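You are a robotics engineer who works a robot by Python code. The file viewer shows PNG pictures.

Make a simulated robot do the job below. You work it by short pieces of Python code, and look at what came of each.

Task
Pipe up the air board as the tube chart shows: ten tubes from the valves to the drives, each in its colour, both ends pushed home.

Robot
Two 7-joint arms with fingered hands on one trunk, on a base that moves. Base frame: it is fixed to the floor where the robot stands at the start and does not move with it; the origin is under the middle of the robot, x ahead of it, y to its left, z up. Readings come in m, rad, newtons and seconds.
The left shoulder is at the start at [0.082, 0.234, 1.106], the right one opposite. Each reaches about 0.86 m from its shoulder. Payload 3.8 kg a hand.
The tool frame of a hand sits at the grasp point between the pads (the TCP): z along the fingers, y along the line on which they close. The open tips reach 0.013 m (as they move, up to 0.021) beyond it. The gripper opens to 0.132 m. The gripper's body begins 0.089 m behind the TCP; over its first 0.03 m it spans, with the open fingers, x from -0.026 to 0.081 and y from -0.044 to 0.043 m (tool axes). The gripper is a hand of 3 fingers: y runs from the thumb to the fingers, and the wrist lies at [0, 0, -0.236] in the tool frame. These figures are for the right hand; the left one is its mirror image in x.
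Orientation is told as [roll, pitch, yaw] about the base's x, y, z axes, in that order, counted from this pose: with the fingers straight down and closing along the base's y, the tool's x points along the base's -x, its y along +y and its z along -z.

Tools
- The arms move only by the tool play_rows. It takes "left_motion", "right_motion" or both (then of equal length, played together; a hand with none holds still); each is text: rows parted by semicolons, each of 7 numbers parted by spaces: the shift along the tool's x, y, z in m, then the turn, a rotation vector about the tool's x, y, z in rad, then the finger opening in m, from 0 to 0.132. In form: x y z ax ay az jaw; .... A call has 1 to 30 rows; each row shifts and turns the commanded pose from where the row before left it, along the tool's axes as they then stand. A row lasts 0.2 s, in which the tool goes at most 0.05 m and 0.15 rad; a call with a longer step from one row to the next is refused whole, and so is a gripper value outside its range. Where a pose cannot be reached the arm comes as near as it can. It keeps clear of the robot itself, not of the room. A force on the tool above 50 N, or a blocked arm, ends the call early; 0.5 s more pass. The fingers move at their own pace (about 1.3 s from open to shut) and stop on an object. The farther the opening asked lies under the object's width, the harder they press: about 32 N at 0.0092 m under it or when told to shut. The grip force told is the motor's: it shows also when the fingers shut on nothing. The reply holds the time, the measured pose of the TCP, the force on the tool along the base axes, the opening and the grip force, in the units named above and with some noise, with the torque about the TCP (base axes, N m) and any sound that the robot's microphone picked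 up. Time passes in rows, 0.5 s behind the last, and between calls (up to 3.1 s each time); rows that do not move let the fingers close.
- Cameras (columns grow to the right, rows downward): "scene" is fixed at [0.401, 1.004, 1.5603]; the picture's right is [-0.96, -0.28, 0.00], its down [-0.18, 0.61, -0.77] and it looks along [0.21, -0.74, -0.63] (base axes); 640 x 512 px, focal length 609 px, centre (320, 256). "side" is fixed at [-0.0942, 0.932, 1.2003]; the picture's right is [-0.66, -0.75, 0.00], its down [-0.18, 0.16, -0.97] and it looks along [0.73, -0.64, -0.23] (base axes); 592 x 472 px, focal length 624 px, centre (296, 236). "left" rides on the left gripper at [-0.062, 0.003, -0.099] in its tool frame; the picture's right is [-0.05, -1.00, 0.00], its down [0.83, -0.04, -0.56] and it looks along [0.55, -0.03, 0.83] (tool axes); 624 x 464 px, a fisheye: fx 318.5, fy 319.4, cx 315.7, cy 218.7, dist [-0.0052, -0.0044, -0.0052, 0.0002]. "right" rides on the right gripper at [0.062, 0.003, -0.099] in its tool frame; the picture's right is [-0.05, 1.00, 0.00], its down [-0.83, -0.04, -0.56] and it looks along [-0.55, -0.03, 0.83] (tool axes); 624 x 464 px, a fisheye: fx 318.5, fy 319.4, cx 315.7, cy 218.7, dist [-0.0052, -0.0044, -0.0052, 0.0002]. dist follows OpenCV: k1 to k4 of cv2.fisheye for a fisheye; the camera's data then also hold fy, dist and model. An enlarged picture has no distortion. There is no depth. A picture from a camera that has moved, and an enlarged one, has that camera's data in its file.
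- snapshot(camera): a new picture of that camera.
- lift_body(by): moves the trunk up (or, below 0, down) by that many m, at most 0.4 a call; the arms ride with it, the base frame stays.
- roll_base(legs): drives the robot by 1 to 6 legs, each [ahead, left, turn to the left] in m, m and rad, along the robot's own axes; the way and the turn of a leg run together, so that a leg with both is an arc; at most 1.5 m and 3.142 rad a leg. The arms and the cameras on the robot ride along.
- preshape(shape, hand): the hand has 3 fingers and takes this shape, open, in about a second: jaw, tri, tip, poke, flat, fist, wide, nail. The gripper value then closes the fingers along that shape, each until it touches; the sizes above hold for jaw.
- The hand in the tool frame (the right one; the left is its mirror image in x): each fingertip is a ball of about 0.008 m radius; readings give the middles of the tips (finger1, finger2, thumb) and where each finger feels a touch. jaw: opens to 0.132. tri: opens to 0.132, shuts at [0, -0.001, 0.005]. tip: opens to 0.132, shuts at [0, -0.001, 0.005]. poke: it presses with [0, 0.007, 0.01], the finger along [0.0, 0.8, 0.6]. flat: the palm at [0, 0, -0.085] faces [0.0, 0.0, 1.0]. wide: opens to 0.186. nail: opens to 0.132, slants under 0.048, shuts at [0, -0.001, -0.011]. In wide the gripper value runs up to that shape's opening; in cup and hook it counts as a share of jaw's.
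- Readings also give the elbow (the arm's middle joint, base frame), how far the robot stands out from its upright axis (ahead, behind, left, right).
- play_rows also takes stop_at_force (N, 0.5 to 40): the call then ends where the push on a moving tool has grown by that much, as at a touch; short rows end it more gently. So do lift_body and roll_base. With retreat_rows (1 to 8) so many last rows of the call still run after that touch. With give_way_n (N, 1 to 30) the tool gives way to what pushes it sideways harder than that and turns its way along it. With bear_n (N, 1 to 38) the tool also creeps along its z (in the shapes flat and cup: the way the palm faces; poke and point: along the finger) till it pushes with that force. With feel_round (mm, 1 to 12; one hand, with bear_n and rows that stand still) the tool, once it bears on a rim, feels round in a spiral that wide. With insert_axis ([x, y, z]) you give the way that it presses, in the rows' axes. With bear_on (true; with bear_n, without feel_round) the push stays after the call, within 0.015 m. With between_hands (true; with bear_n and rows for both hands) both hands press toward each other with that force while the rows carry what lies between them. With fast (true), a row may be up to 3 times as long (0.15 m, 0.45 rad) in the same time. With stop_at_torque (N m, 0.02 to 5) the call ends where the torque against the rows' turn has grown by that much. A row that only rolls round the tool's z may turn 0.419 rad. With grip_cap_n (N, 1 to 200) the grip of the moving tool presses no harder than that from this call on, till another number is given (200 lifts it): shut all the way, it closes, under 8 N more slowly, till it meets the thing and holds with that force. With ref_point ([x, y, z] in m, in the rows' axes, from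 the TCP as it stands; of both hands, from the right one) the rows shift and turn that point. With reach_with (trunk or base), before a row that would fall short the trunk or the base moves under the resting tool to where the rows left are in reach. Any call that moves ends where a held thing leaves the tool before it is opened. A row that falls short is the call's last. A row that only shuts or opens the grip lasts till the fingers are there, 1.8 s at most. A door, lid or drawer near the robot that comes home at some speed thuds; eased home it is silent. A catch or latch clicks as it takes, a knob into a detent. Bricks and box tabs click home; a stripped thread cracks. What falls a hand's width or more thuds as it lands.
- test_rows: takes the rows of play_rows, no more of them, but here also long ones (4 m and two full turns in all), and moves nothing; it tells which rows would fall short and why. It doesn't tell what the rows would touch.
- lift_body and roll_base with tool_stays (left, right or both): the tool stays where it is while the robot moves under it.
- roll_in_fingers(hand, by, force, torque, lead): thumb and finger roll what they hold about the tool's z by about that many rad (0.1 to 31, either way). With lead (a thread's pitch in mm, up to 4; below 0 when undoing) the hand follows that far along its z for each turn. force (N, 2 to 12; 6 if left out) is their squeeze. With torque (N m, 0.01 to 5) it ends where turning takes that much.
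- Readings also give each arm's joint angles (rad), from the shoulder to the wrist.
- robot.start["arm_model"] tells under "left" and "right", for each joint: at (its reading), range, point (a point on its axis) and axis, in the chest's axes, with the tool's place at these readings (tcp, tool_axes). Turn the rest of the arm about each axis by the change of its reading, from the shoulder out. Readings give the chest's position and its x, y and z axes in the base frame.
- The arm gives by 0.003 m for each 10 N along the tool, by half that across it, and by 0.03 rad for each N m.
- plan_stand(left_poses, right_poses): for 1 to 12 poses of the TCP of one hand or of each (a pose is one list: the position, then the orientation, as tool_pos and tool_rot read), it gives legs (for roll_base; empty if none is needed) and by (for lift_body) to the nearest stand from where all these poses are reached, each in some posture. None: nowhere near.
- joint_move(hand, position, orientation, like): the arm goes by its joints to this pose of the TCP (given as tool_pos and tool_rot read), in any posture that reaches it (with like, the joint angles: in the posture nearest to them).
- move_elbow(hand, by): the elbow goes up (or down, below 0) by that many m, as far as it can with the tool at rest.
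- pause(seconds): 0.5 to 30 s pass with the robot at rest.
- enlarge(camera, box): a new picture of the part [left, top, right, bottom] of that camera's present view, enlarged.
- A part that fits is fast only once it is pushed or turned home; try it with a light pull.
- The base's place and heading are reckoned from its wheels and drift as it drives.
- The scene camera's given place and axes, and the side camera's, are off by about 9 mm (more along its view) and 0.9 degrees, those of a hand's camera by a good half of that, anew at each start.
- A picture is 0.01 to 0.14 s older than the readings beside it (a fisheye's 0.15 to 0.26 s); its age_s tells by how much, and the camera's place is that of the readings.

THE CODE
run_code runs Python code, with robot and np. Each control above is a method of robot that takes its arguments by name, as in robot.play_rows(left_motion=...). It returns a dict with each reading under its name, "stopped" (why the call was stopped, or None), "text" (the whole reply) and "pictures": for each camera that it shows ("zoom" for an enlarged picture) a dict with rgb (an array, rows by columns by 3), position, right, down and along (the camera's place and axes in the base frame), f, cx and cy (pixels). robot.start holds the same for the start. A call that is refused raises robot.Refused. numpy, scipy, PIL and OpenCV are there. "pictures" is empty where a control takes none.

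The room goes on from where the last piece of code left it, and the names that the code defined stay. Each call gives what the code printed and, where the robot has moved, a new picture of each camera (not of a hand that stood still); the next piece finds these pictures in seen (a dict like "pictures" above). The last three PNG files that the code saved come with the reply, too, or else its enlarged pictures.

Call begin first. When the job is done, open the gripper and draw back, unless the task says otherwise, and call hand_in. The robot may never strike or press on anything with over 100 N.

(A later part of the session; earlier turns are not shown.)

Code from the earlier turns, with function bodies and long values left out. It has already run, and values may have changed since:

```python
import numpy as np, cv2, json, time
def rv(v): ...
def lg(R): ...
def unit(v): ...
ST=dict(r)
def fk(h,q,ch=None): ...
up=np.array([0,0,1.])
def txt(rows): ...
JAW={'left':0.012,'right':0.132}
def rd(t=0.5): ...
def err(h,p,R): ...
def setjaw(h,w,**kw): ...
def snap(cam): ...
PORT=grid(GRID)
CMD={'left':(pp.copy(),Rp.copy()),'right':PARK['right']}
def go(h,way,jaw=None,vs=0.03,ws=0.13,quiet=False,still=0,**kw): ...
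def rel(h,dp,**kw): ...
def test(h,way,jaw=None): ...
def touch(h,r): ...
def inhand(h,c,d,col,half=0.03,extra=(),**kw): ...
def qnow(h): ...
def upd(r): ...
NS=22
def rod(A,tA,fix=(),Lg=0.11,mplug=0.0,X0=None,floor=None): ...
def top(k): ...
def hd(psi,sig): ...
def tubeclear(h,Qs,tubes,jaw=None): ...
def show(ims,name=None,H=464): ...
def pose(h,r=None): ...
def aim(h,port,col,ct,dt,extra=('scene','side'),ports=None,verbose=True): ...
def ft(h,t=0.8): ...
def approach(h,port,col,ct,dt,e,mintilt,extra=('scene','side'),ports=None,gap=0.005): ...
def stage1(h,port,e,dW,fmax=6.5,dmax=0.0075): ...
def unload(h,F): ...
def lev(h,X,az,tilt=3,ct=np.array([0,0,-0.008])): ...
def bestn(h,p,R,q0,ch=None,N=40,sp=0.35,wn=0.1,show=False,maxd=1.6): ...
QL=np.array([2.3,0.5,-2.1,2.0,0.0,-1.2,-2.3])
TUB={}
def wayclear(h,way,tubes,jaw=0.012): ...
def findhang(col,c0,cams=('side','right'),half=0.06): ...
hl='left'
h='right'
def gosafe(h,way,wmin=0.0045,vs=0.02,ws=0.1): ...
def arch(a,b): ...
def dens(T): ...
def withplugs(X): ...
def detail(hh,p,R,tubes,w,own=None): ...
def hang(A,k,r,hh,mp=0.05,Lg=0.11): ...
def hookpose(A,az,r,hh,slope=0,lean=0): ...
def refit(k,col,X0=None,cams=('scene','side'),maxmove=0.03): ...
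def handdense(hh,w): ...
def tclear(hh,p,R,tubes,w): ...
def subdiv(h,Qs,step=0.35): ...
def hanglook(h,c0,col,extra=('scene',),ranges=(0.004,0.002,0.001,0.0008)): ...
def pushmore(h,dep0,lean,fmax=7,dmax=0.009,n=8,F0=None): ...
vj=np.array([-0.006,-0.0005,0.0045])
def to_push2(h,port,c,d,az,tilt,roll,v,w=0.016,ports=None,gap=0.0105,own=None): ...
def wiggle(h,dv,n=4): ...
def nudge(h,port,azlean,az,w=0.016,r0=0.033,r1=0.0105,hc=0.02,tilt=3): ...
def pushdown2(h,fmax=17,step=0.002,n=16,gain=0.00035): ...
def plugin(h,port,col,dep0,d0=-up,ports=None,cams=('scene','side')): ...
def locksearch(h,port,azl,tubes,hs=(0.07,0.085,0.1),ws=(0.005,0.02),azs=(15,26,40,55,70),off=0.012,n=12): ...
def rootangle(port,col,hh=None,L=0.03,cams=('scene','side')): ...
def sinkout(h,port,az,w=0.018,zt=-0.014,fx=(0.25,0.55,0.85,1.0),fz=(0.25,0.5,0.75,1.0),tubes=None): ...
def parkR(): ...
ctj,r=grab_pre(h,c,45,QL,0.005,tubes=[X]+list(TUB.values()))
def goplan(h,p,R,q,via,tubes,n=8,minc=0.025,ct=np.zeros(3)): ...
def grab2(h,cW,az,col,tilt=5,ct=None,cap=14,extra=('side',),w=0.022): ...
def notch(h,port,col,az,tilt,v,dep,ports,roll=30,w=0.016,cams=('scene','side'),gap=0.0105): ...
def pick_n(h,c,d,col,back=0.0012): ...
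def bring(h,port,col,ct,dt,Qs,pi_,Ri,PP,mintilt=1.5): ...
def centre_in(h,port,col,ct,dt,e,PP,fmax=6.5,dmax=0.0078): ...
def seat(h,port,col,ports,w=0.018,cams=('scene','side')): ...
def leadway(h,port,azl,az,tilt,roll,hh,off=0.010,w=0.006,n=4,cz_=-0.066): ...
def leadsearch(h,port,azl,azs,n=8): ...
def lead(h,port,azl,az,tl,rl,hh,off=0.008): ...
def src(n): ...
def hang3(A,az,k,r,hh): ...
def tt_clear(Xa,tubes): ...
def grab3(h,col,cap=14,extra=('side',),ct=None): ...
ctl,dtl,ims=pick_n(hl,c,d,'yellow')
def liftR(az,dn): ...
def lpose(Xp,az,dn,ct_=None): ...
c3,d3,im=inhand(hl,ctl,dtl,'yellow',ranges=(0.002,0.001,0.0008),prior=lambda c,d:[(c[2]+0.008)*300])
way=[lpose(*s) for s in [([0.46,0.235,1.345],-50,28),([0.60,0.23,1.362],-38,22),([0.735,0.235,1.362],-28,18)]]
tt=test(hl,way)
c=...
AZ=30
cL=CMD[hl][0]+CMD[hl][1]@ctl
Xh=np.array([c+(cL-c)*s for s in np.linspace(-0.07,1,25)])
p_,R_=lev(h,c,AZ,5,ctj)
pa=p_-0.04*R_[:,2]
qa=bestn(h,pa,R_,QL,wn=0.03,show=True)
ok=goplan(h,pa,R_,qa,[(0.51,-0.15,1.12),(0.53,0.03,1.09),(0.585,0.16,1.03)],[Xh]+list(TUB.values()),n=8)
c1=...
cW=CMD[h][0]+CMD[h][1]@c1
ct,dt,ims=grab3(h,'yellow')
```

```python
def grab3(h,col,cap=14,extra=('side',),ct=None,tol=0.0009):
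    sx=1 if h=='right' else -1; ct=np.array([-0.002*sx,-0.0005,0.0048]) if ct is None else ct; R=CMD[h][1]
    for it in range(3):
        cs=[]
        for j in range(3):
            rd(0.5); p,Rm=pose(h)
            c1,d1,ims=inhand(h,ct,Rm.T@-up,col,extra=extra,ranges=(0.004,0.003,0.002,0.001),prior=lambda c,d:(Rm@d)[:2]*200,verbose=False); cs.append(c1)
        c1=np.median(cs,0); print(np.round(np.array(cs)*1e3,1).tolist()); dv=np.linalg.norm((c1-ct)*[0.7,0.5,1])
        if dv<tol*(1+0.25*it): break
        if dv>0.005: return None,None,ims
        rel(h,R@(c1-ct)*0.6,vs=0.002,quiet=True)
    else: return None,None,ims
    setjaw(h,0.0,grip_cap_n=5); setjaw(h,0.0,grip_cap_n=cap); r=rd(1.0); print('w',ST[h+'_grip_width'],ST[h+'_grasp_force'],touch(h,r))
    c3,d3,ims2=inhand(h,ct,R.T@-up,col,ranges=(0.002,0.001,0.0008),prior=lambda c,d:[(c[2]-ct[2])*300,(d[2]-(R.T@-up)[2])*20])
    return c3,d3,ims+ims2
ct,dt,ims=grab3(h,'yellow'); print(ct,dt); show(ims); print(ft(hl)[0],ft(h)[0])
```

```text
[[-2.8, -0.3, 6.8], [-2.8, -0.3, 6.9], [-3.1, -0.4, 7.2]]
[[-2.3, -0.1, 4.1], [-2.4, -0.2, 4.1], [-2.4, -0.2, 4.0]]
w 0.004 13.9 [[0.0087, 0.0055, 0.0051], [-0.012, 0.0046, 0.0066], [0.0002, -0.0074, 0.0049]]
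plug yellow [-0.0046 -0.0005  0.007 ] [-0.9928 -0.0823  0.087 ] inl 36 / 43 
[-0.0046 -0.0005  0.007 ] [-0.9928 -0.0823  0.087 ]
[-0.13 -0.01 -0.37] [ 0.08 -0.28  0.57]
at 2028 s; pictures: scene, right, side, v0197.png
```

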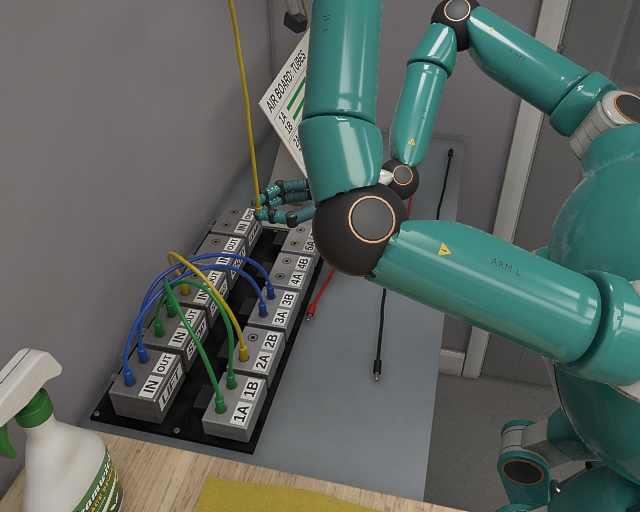

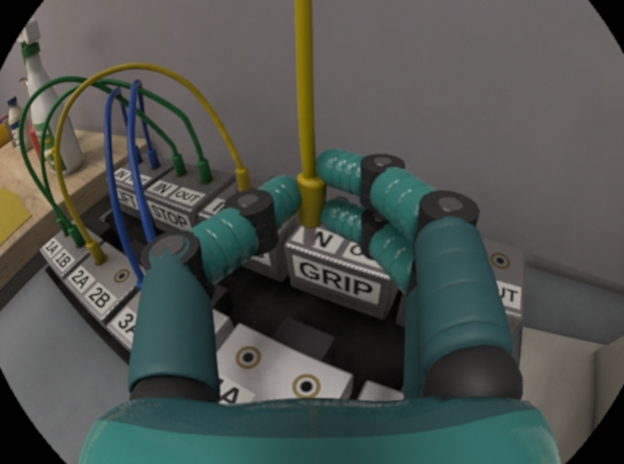

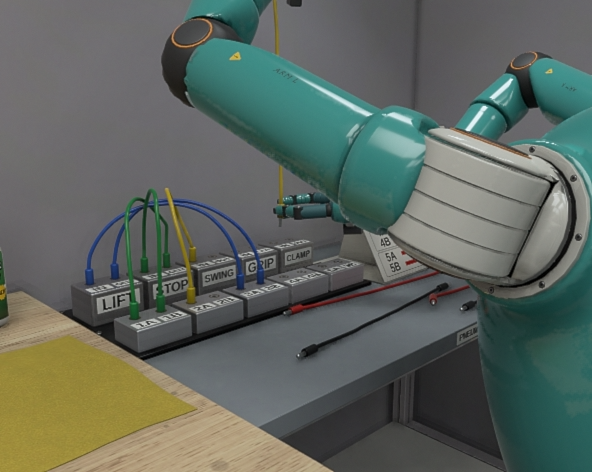

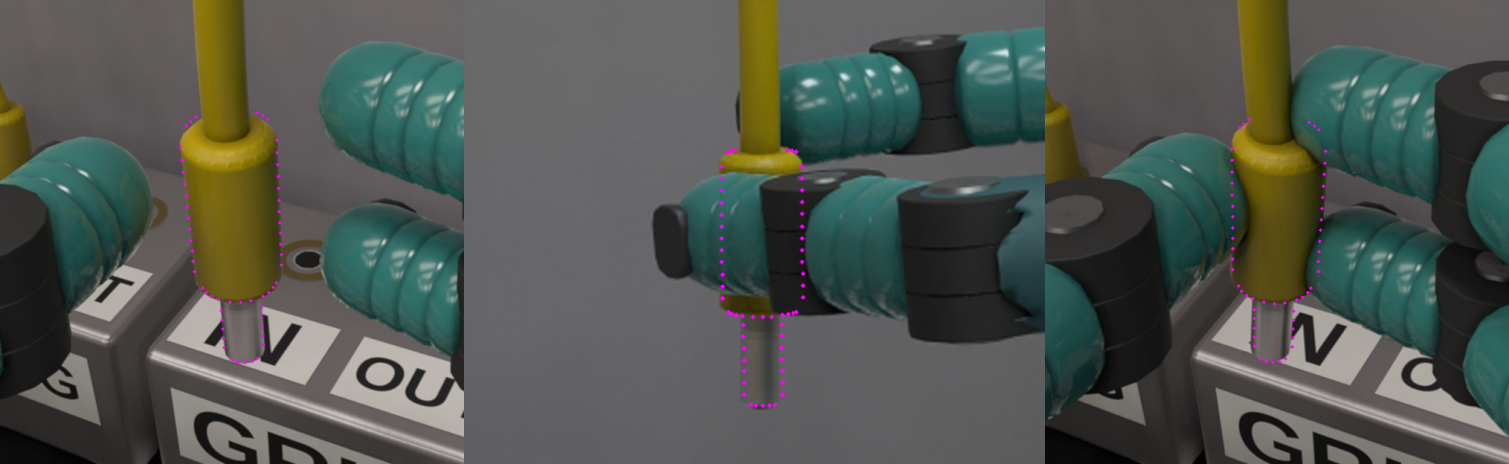

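```python
def go2(PR,PL,vs=0.008,ws=0.05):
    n=1
    for hh,P in (('right',PR),('left',PL)):
        n=max(n,int(np.ceil(np.linalg.norm(P[0]-CMD[hh][0])/vs)),int(np.ceil(np.linalg.norm(lg(P[1]@CMD[hh][1].T))/ws)))
    n=min(n,30); kw={}
    for hh,P in (('right',PR),('left',PL)):
        p,R=CMD[hh]; d=P[0]-p; a=lg(R.T@P[1]); rows=[]
        for i in range(n): rows.append(list(R.T@(d/n))+list(a/n)+[JAW[hh]]); R=R@rv(a/n)
        kw[hh+'_motion']=txt(rows)
    r=upd(robot.play_rows(**kw))
    for hh,P in (('right',PR),('left',PL)): CMD[hh]=pose(hh) if r['stopped'] else (np.array(P[0],float),P[1])
    print('go2',r['stopped'],'err',[np.round(np.linalg.norm(err(hh,*CMD[hh])[0])*1e3,1) for hh in ('right','left')],'w',ST['right_grip_width'],ST['left_grip_width']); return r
def lroot(root,azo,off,dist,az,dn):
    """left pose that puts its plug's root at a distance dist from root, offset sideways by off"""
    Xr=root+hd(azo,0)*off+[0,0,np.sqrt(dist**2-off**2)]; R=liftR(az,dn); return Xr-R@(ctl-0.012*dtl),R
def twoshape(root,PL):
    Xr=PL[0]+PL[1]@(ctl-0.012*dtl); s=np.linspace(0,1,NS+1)[:,None]; o=unit((Xr-root)*[1,1,0])
    return rod(root,up,[(NS,Xr,PL[1]@dtl)],X0=root+(Xr-root)*s+o*0.03*np.sin(np.pi*s))
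PS=PORT['SWING_OUT']
print('now',np.linalg.norm(CMD[hl][0]+CMD[hl][1]@(ctl-0.012*dtl)-(CMD[h][0]+CMD[h][1]@(ct-0.012*dt))))
for dist in (0.33,0.315):
    root=PS+[0,0,0.057]; PL=lroot(root,175,0.07,dist,-20,3); Y=twoshape(root,PL); PR=lev(h,PS+[0,0,0.045],AZ,5,ct)
    print(dist,np.round(Y[::3],3).tolist(),tt_clear(Y,TUB),detail(h,*PR,{'own':Y[3:]},0.008))
print(test(hl,PL)[:200]); bestn(hl,*PL,qnow(hl),show=True)
for az in (26,30,34):
    print(az,detail(h,*lev(h,PS+[0,0,0.018],az,5,ct),TUB,0.008))
```

```text
now 0.3475829715306882
0.33 [[0.794, 0.327, 0.969], [0.784, 0.326, 1.014], [0.76, 0.326, 1.055], [0.735, 0.326, 1.094], [0.718, 0.327, 1.138], [0.713, 0.329, 1.184], [0.718, 0.331, 1.23], [0.724, 0.333, 1.277]] {'g_a': 91, 'b_a': 99, 'b_b': 76, 'g_b': 132, 'y_1': 44} own F1tip 18 | drives F2mid 26
0.315 [[0.794, 0.327, 0.969], [0.779, 0.325, 1.012], [0.747, 0.322, 1.047], [0.716, 0.322, 1.082], [0.699, 0.323, 1.125], [0.7, 0.327, 1.171], [0.713, 0.33, 1.216], [0.723, 0.333, 1.262]] {'g_a': 91, 'b_a': 91, 'b_b': 68, 'g_b': 132, 'y_1': 44} own F1tip 19 | drives F2mid 26
every row is in reach
[ 1.75  0.8  -0.42  1.94  0.52 -1.35 -0.8 ] marg 0.57 arm 0.123 all 0.123
26 g_a Tmid 68 | b_a Tbase 44 | b_b p4 7 | g_b Tmid 107 | y_1 Ttip 21 | drives F2mid -1
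30 g_a Tmid 71 | b_a Tbase 49 | b_b p4 16 | g_b Tmid 109 | y_1 Ttip 21 | drives F2mid -1
34 g_a Tmid 73 | b_a Tbase 54 | b_b p4 24 | g_b Tmid 111 | y_1 Ttip 22 | drives F2mid -1
at 2028 s; pictures: scene, side
```

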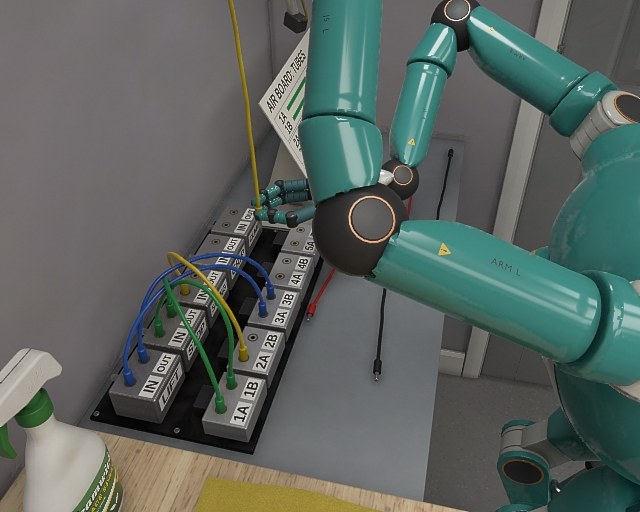

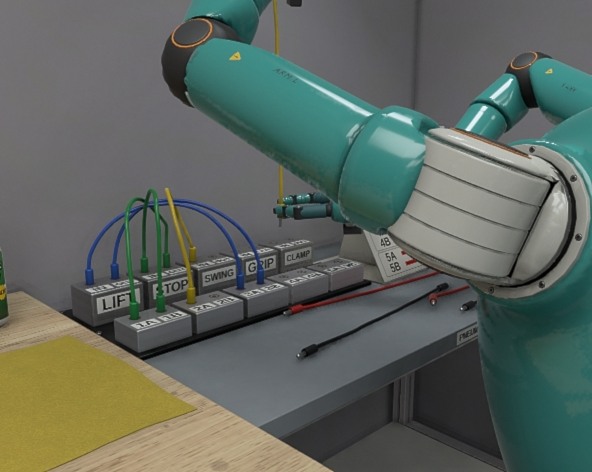

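```python
TT=list(TUB.values())
c0=CMD[h][0]+CMD[h][1]@ct
rel(hl,[-0.035,0,-0.012],vs=0.005,quiet=True)
for Xp,dist in (([0.755,0.285,0.985],0.332),(PS+[0,0,0.045],0.328)):
    PR=lev(h,Xp,AZ,5,ct); PL=lroot(np.array(Xp)+[0,0,0.012],175,0.06,dist,-22,8)
    wayclear(h,[PR],TT,jaw=0.008); q=bestn(hl,*PL,qnow(hl)); print('left-tubes',tubeclear(hl,[q],TT),test(h,PR)[:60],test(hl,PL)[:60])
    r=go2(PR,PL,vs=0.006)
    if r['stopped']: break
rd(); print(ft(h)[0],ft(hl)[0])
PP=['SWING_OUT','GRIP_IN','GRIP_OUT','CLAMP_IN']
ct,dt,e,dW,im2=aim(h,'SWING_OUT','yellow',ct,dt,ports=PP); show(im2)
```

```text
room 0.054 tubes [0.123 0.067 0.033 0.162 0.088]
left-tubes 0.18168450966716496 every row is in reach every row is in reach
go2 None err [np.float64(1.2), np.float64(1.9)] w 0.004 0.0047
room 0.026 tubes [0.07  0.048 0.02  0.11  0.028]
left-tubes 0.18084676601206454 every row is in reach every row is in reach
go2 None err [np.float64(1.8), np.float64(0.4)] w 0.004 0.0047
[ 0.41 -0.19  0.03] [-0.24  0.08  0.24]
locate [('SWING_OUT', 0.91), ('CLAMP_IN', 0.92)] dp [-1.3 -0.3  1.7] dr [ 0.02  0.01 -0.14] res 0.04
ct [-3.7 -0.5  5.6] dt [-0.988 -0.099  0.121] tip-port [-3.4  3.5 21.2] d [-0.023  0.106 -0.994] inl 76
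at 2037 s; pictures: scene, right, left, side, v0198.png
```

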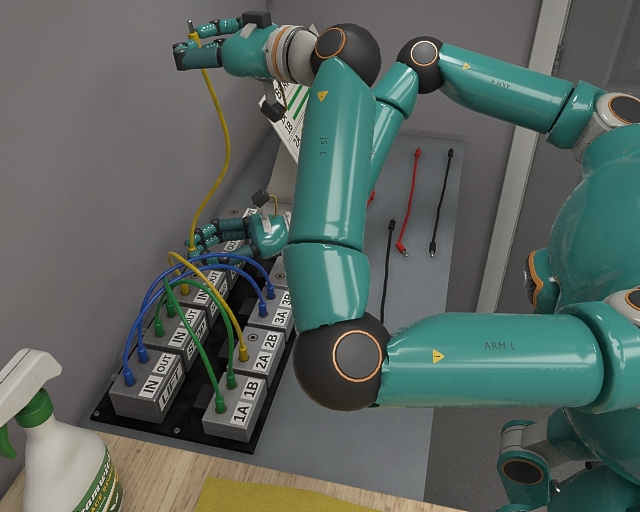

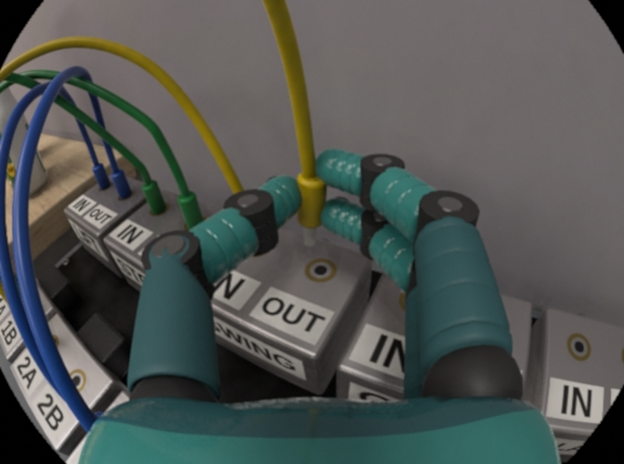

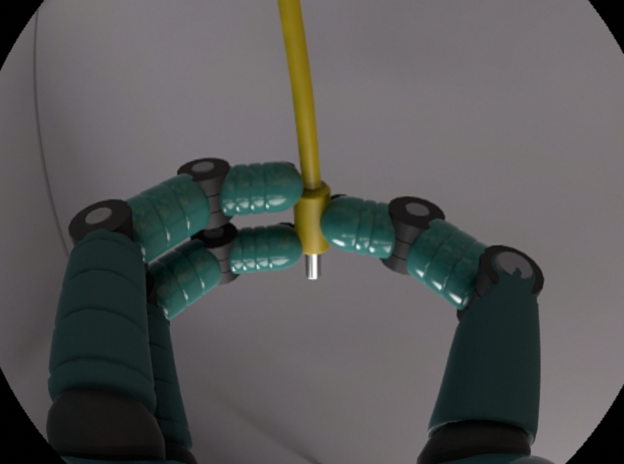

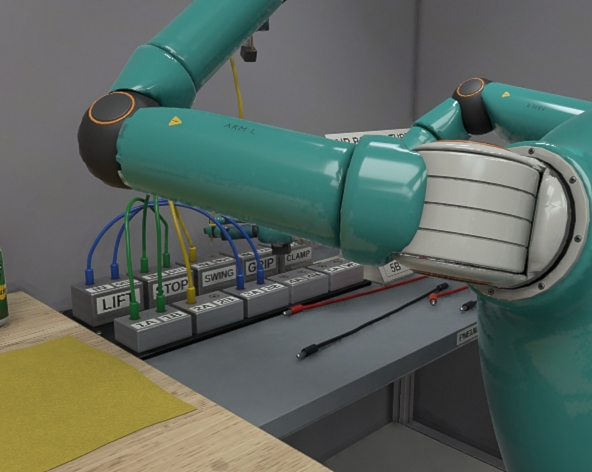

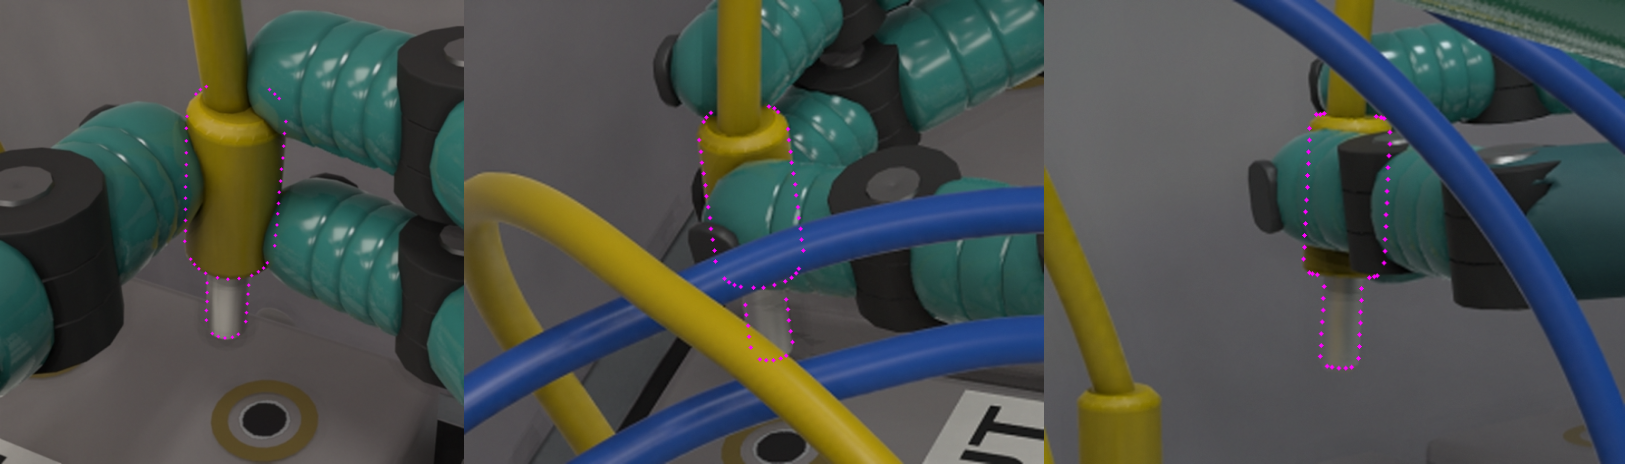

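```python
rel(hl,[0,0,-0.024],vs=0.005,quiet=True)
ct,dt,e,dW,ims,jump=approach(h,'SWING_OUT','yellow',ct,dt,e,4.5,ports=PP)
if jump<0.0015 and np.linalg.norm(e[:2])<0.002:
    dep,F=stage1(h,'SWING_OUT',e,dW,fmax=6.5,dmax=0.008)
    ct,dt,e,dW,im2=aim(h,'SWING_OUT','yellow',ct,dt,ports=PP); ims=ims[:1]+im2
    r=rd(); print(touch(h,r),ft(hl)[0],ST['left_grip_width'])
show(ims)
```

```text
locate [('SWING_OUT', 0.85), ('CLAMP_IN', 0.91)] dp [0.2 0.5 2.4] dr [-0.03 -0.    0.  ] res 0.01
ct [-3.6 -0.5  5.5] dt [-0.988 -0.104  0.117] tip-port [1.  0.3 6.2] d [-0.007  0.004 -1.   ] inl 78
in-hand tip change 0.2 mm
0.2/0.0 F[-0.2, 0.6, 0.3] T0.02 w4.0
1.4/1.4 F[0.3, 0.5, 0.1] T0.08 w4.0
2.6/2.3 F[-0.8, 1.4, 0.5] T0.09 w4.0
3.8/3.1 F[-0.9, 1.9, 1.2] T0.09 w3.9
5.0/3.3 F[-1.0, 1.3, 2.9] T0.07 w3.9
6.2/4.1 F[-0.2, 1.2, 3.5] T0.08 w4.1
7.4/5.6 F[-0.8, 1.0, 3.0] T0.04 w4.1
8.6/7.0 F[-0.4, 1.0, 2.8] T0.05 w4.1
9.8/7.4 F[-0.6, 1.4, 4.1] T0.07 w4.0
11.0/8.1 F[-0.1, 2.2, 5.0] T0.08 w4.0
locate [('CLAMP_IN', 0.93)] dp [-0.2 -1.   0.3] dr [-0.03 -0.   -0.01] res 0.01
ct [-2.6 -0.6  5.8] dt [-0.982 -0.109  0.154] tip-port [ 0.5 -0.8 -8.2] d [ 0.026  0.028 -0.999] inl 59
[[0.0082, 0.0052, 0.0056], [-0.0111, 0.0037, 0.0067], [-0.0017, -0.0069, 0.0051]] [-0.17 -0.1   0.14] 0.0046
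at 2052 s; pictures: scene, right, left, side, v0199.png
```

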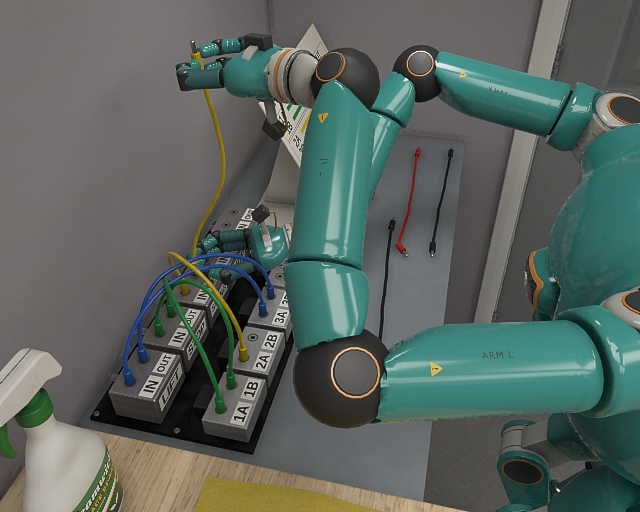

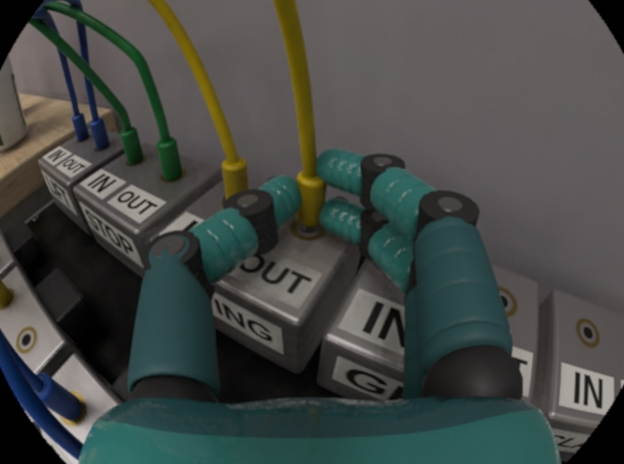

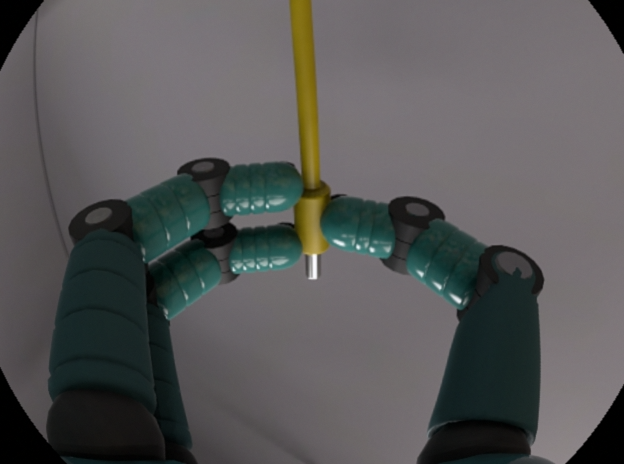

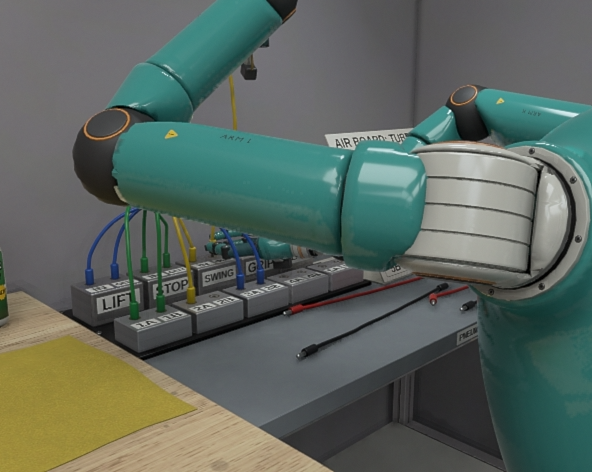

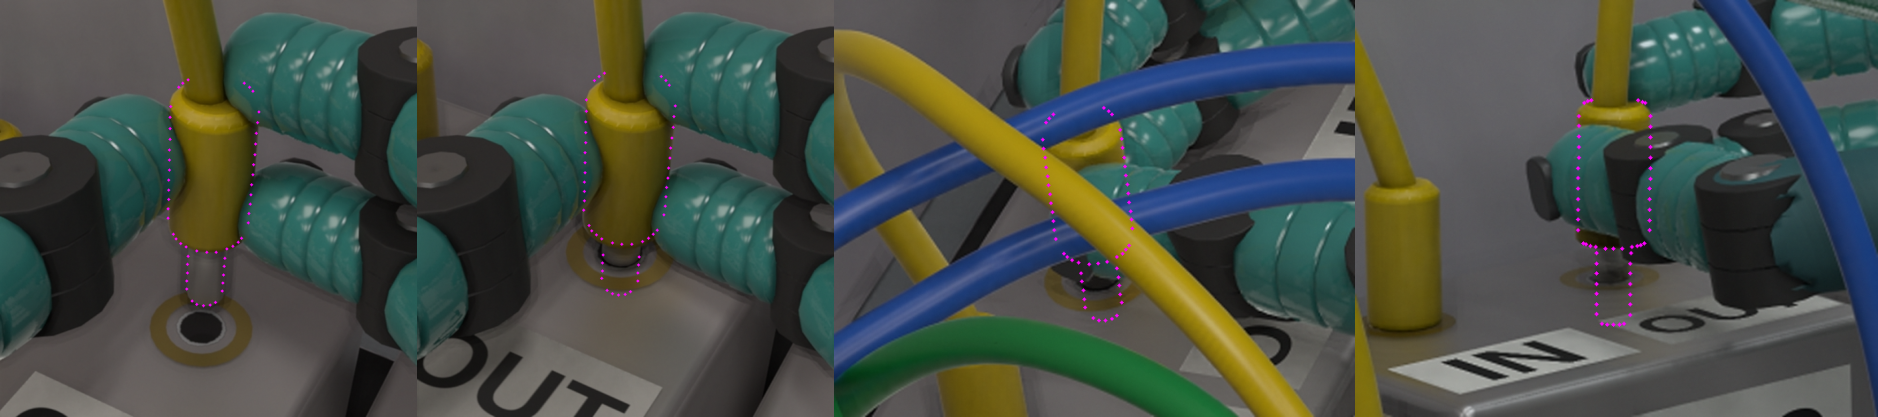

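```python
unload(h,F); rel(hl,[0,0,-0.005],vs=0.005,quiet=True)
PN=['GRIP_IN','GRIP_OUT','CLAMP_IN','2B']
ptop,ims=notch(h,'SWING_OUT','yellow',AZ,10,vj,0.0082,PN); show(ims)
if ptop is not None: sn=seat(h,'SWING_OUT','yellow',PN); print(sn)
```

```text
F [ 0.11 -0.14 -0.1 ]
SWING_OUT depth 8.3 lean [ 0.  -3.1] inl 73
notch error [ 1.1  1.9 -1. ]
-0.6mm F[-0.6, 0.2, 1.7] w0.0 
-0.3mm F[-0.4, 0.6, 2.8] w0.0 
-0.2mm F[-0.3, 0.2, 5.5] w0.0 
2.3mm F[-0.2, 0.2, 6.4] w0.0 
2.6mm F[-0.7, 0.4, 9.0] w0.0 
5.4mm F[-2.0, -0.0, 8.4] w0.0 
5.9mm F[-2.6, -0.1, 10.1] w0.0 
7.8mm F[-1.9, -0.6, 11.7] w0.0 
6.2mm F[-2.2, 0.1, 13.0] w0.0 
8.6mm F[-2.7, -0.1, 14.3] w0.0 
11.4mm F[-3.3, -1.9, 12.4] w0.0 
11.9mm F[-3.1, -1.8, 14.0] w0.0 
12.3mm F[-3.0, -0.6, 16.1] w0.0 
13.8mm F[-3.6, -0.2, 17.6] w0.0  
lat [-5.7 -1.4  0. ]
SWING_OUT depth 11.1 lean [ 3.9 -1.8] inl 54
False
at 2075 s; pictures: scene, right, left, side, v0200.png, v0201.png
```

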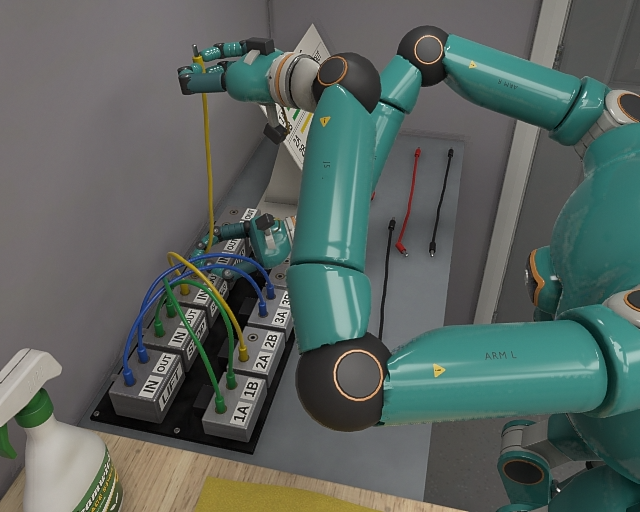

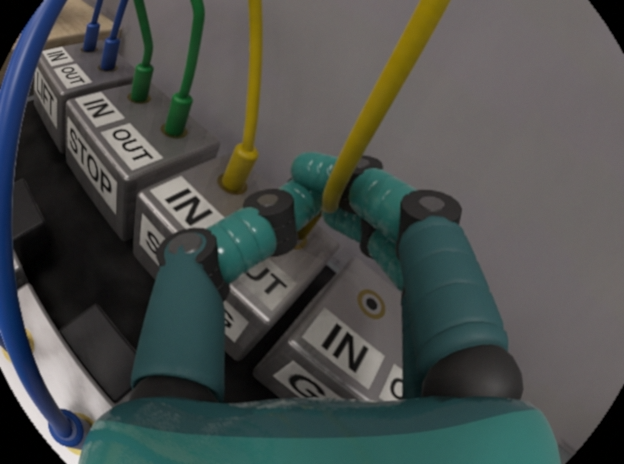

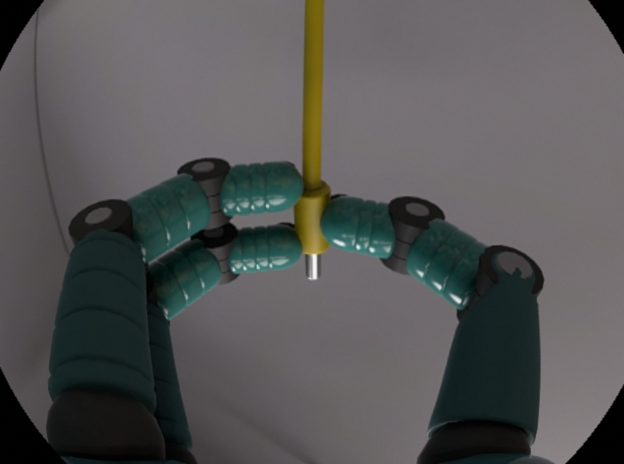

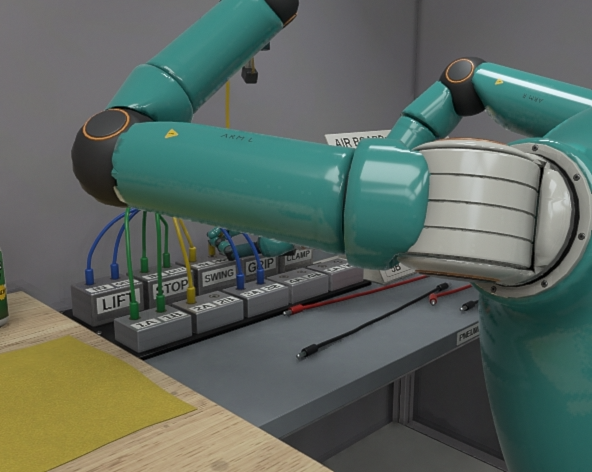

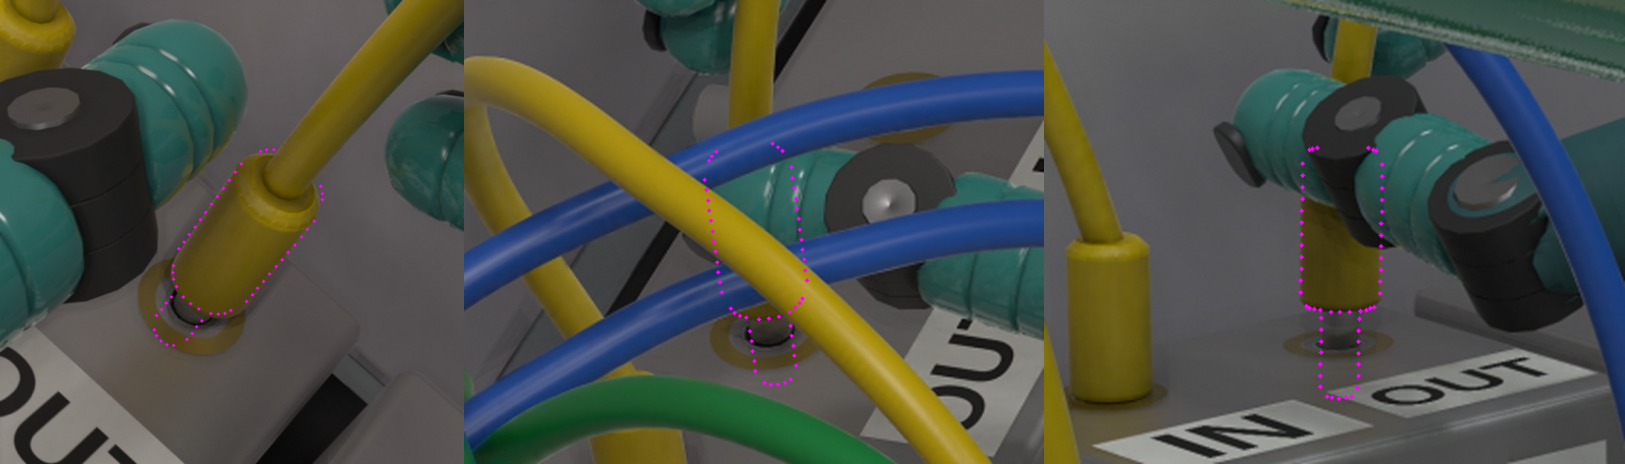

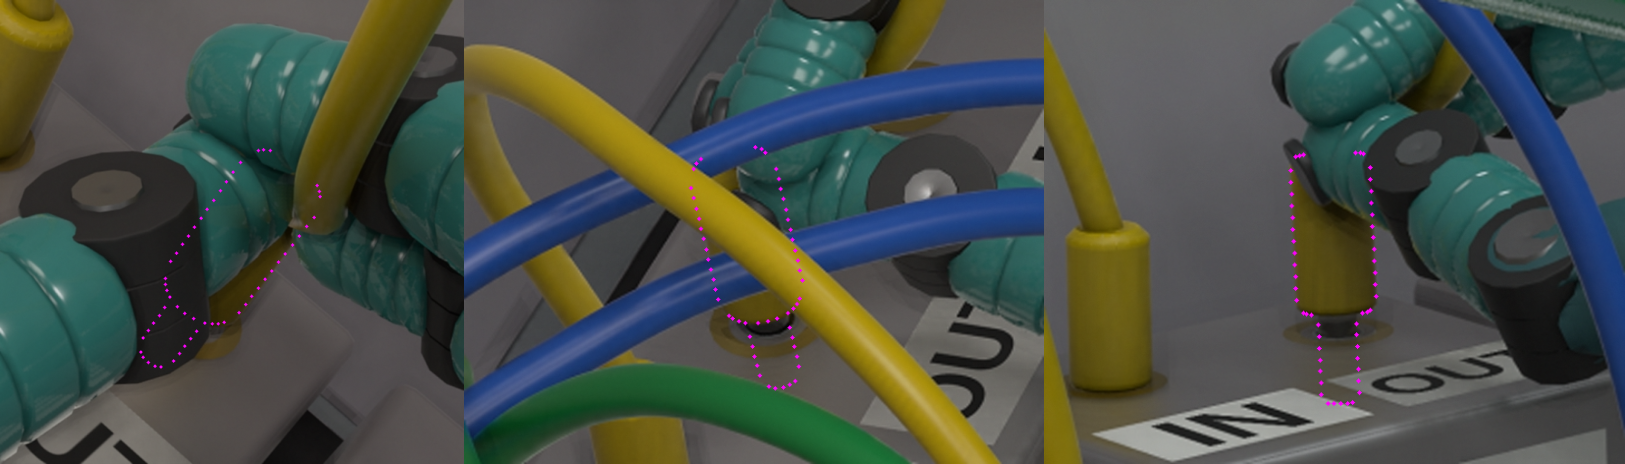

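```python
F,T=ft(h); print(F)
rel(h,[0,0,0.012],vs=0.003,quiet=True); print(ft(h)[0]); setjaw(h,0.018,grip_cap_n=200); rel(h,[0,0,0.003],quiet=True); rd(1.0)
c,d,ptop,pt,Rt,ims=plugin(h,'SWING_OUT','yellow',0.011,ports=PN); show(ims+[snap(h)['rgb']]); print(ST['left_grip_width'],np.round((pt+Rt@vj-ptop)*1e3,1))
```

```text
[-3.86 -0.09 14.02]
[-1.7  -0.95  1.49]
SWING_OUT depth 13.8 lean [ 1.6 -0.6] inl 78
0.0045 [-6.  -1.5  4.4]
at 2081 s; pictures: scene, right, side, v0202.png
```

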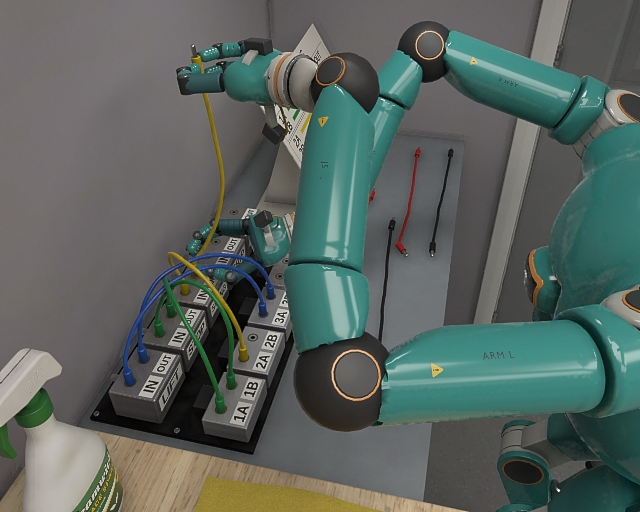

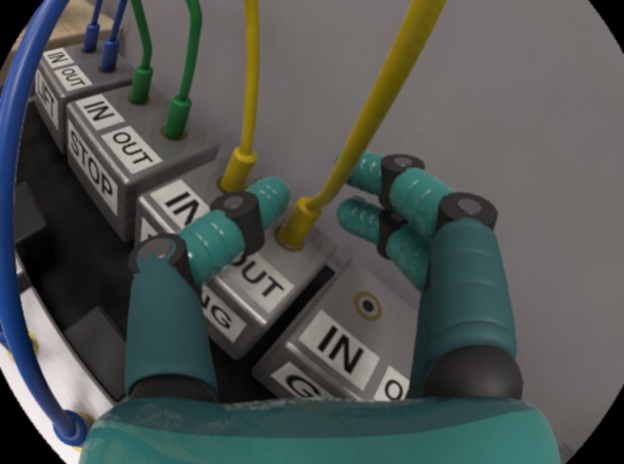

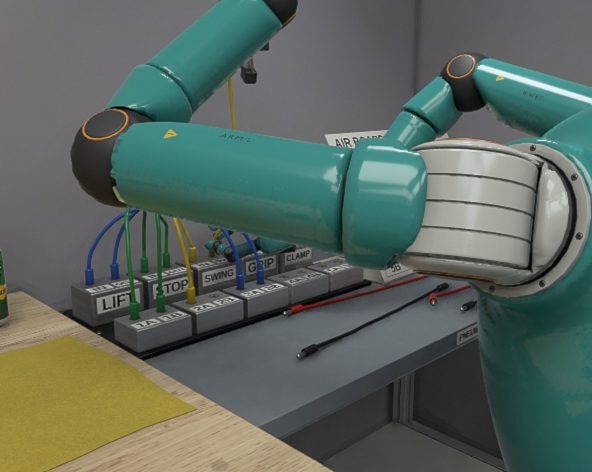

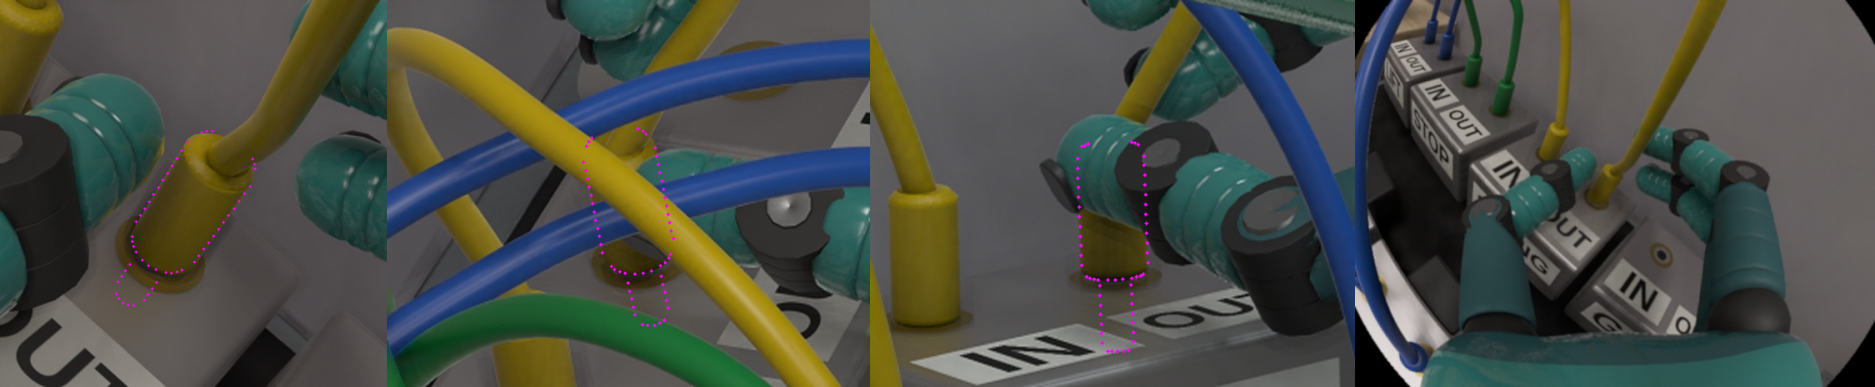

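```python
root=top('SWING_OUT')+[0,0,0.001]
print(np.linalg.norm(CMD[hl][0]+CMD[hl][1]@(ctl-0.012*dtl)-root))
PL=lroot(root,70,0.03,0.338,-22,2); print(detail(hl,*PL,TUB,0.006),test(hl,PL)[:60])
go(hl,PL,vs=0.005,quiet=True); rd(1.0); print(ft(hl)[0],ST['left_grip_width'])
c,d,ptop,pt,Rt,ims=plugin(h,'SWING_OUT','yellow',0.0135,ports=PN); show(ims+[snap(h)['rgb']]); print(np.round((pt+Rt@vj-ptop)*1e3,1))
```

```text
0.3312448676031126
g_a cam 182 | b_a cam 171 | b_b cam 169 | g_b cam 164 | y_1 cam 156 | wall Tmid 45 every row is in reach
[-0.25 -0.04 -0.57] 0.0045
SWING_OUT depth 13.8 lean [ 0.5 -0.7] inl 81
[-5.3 -1.2  4.2]
at 2086 s; pictures: scene, left, side, v0203.png
```

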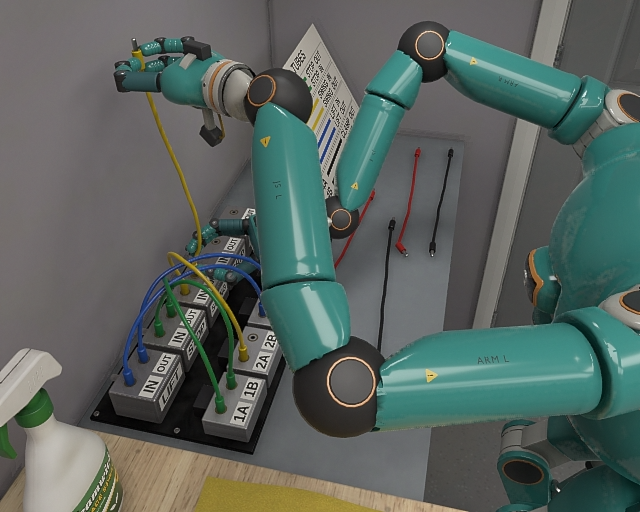

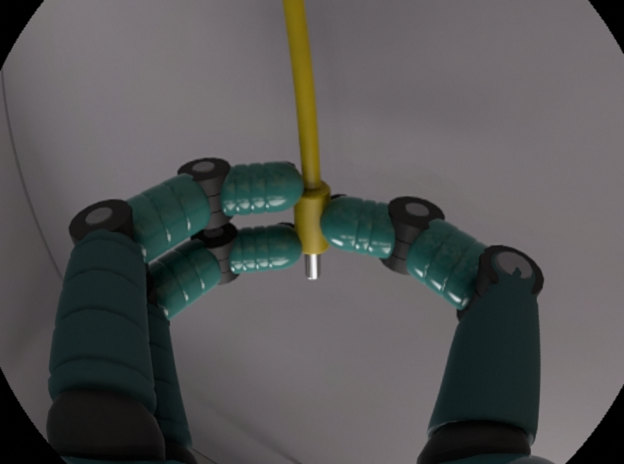

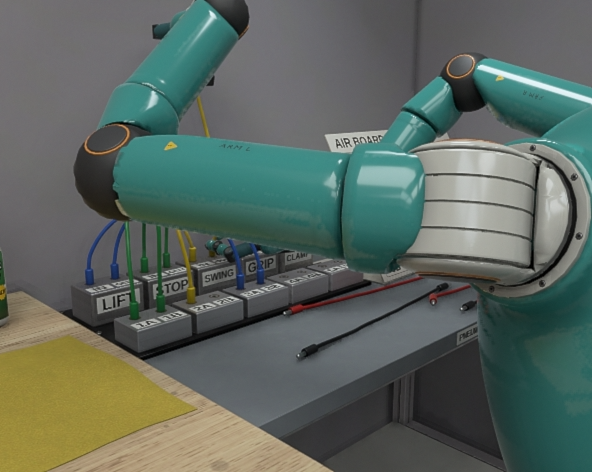

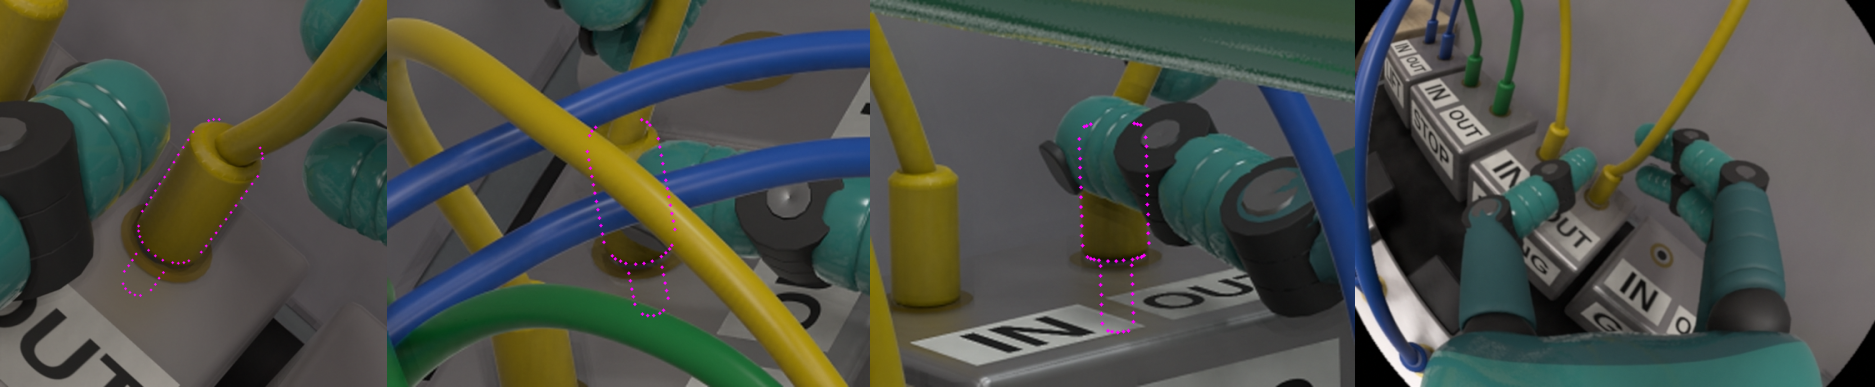

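```python
r=upd(robot.move_elbow(hand='left',by=0.08)); print(r['stopped'],np.round(fk(hl,qnow(hl))[2][3],3),ST['left_grip_width'])
setjaw(h,0.022); rel(h,-0.014*hd(AZ,0)+[0,0,0.002],vs=0.004,quiet=True)
rel(hl,[0,0,0.005],vs=0.002,quiet=True); rd(1.0); print(ft(hl)[0],ST['left_grip_width'])
c,d,ptop,pt,Rt,ims=plugin(h,'SWING_OUT','yellow',0.0135,ports=PN); show(ims+[snap(h)['rgb']]); print(np.round((pt+Rt@vj-ptop)*1e3,1))
```

```text
None [0.436 0.675 1.195] 0.0045
[-0.06 -0.14 -0.2 ] 0.0045
SWING_OUT depth 13.8 lean [ 1.  -1.6] inl 81
[-16.9  -7.8   4.8]
at 2091 s; pictures: scene, right, left, side, v0204.png
```

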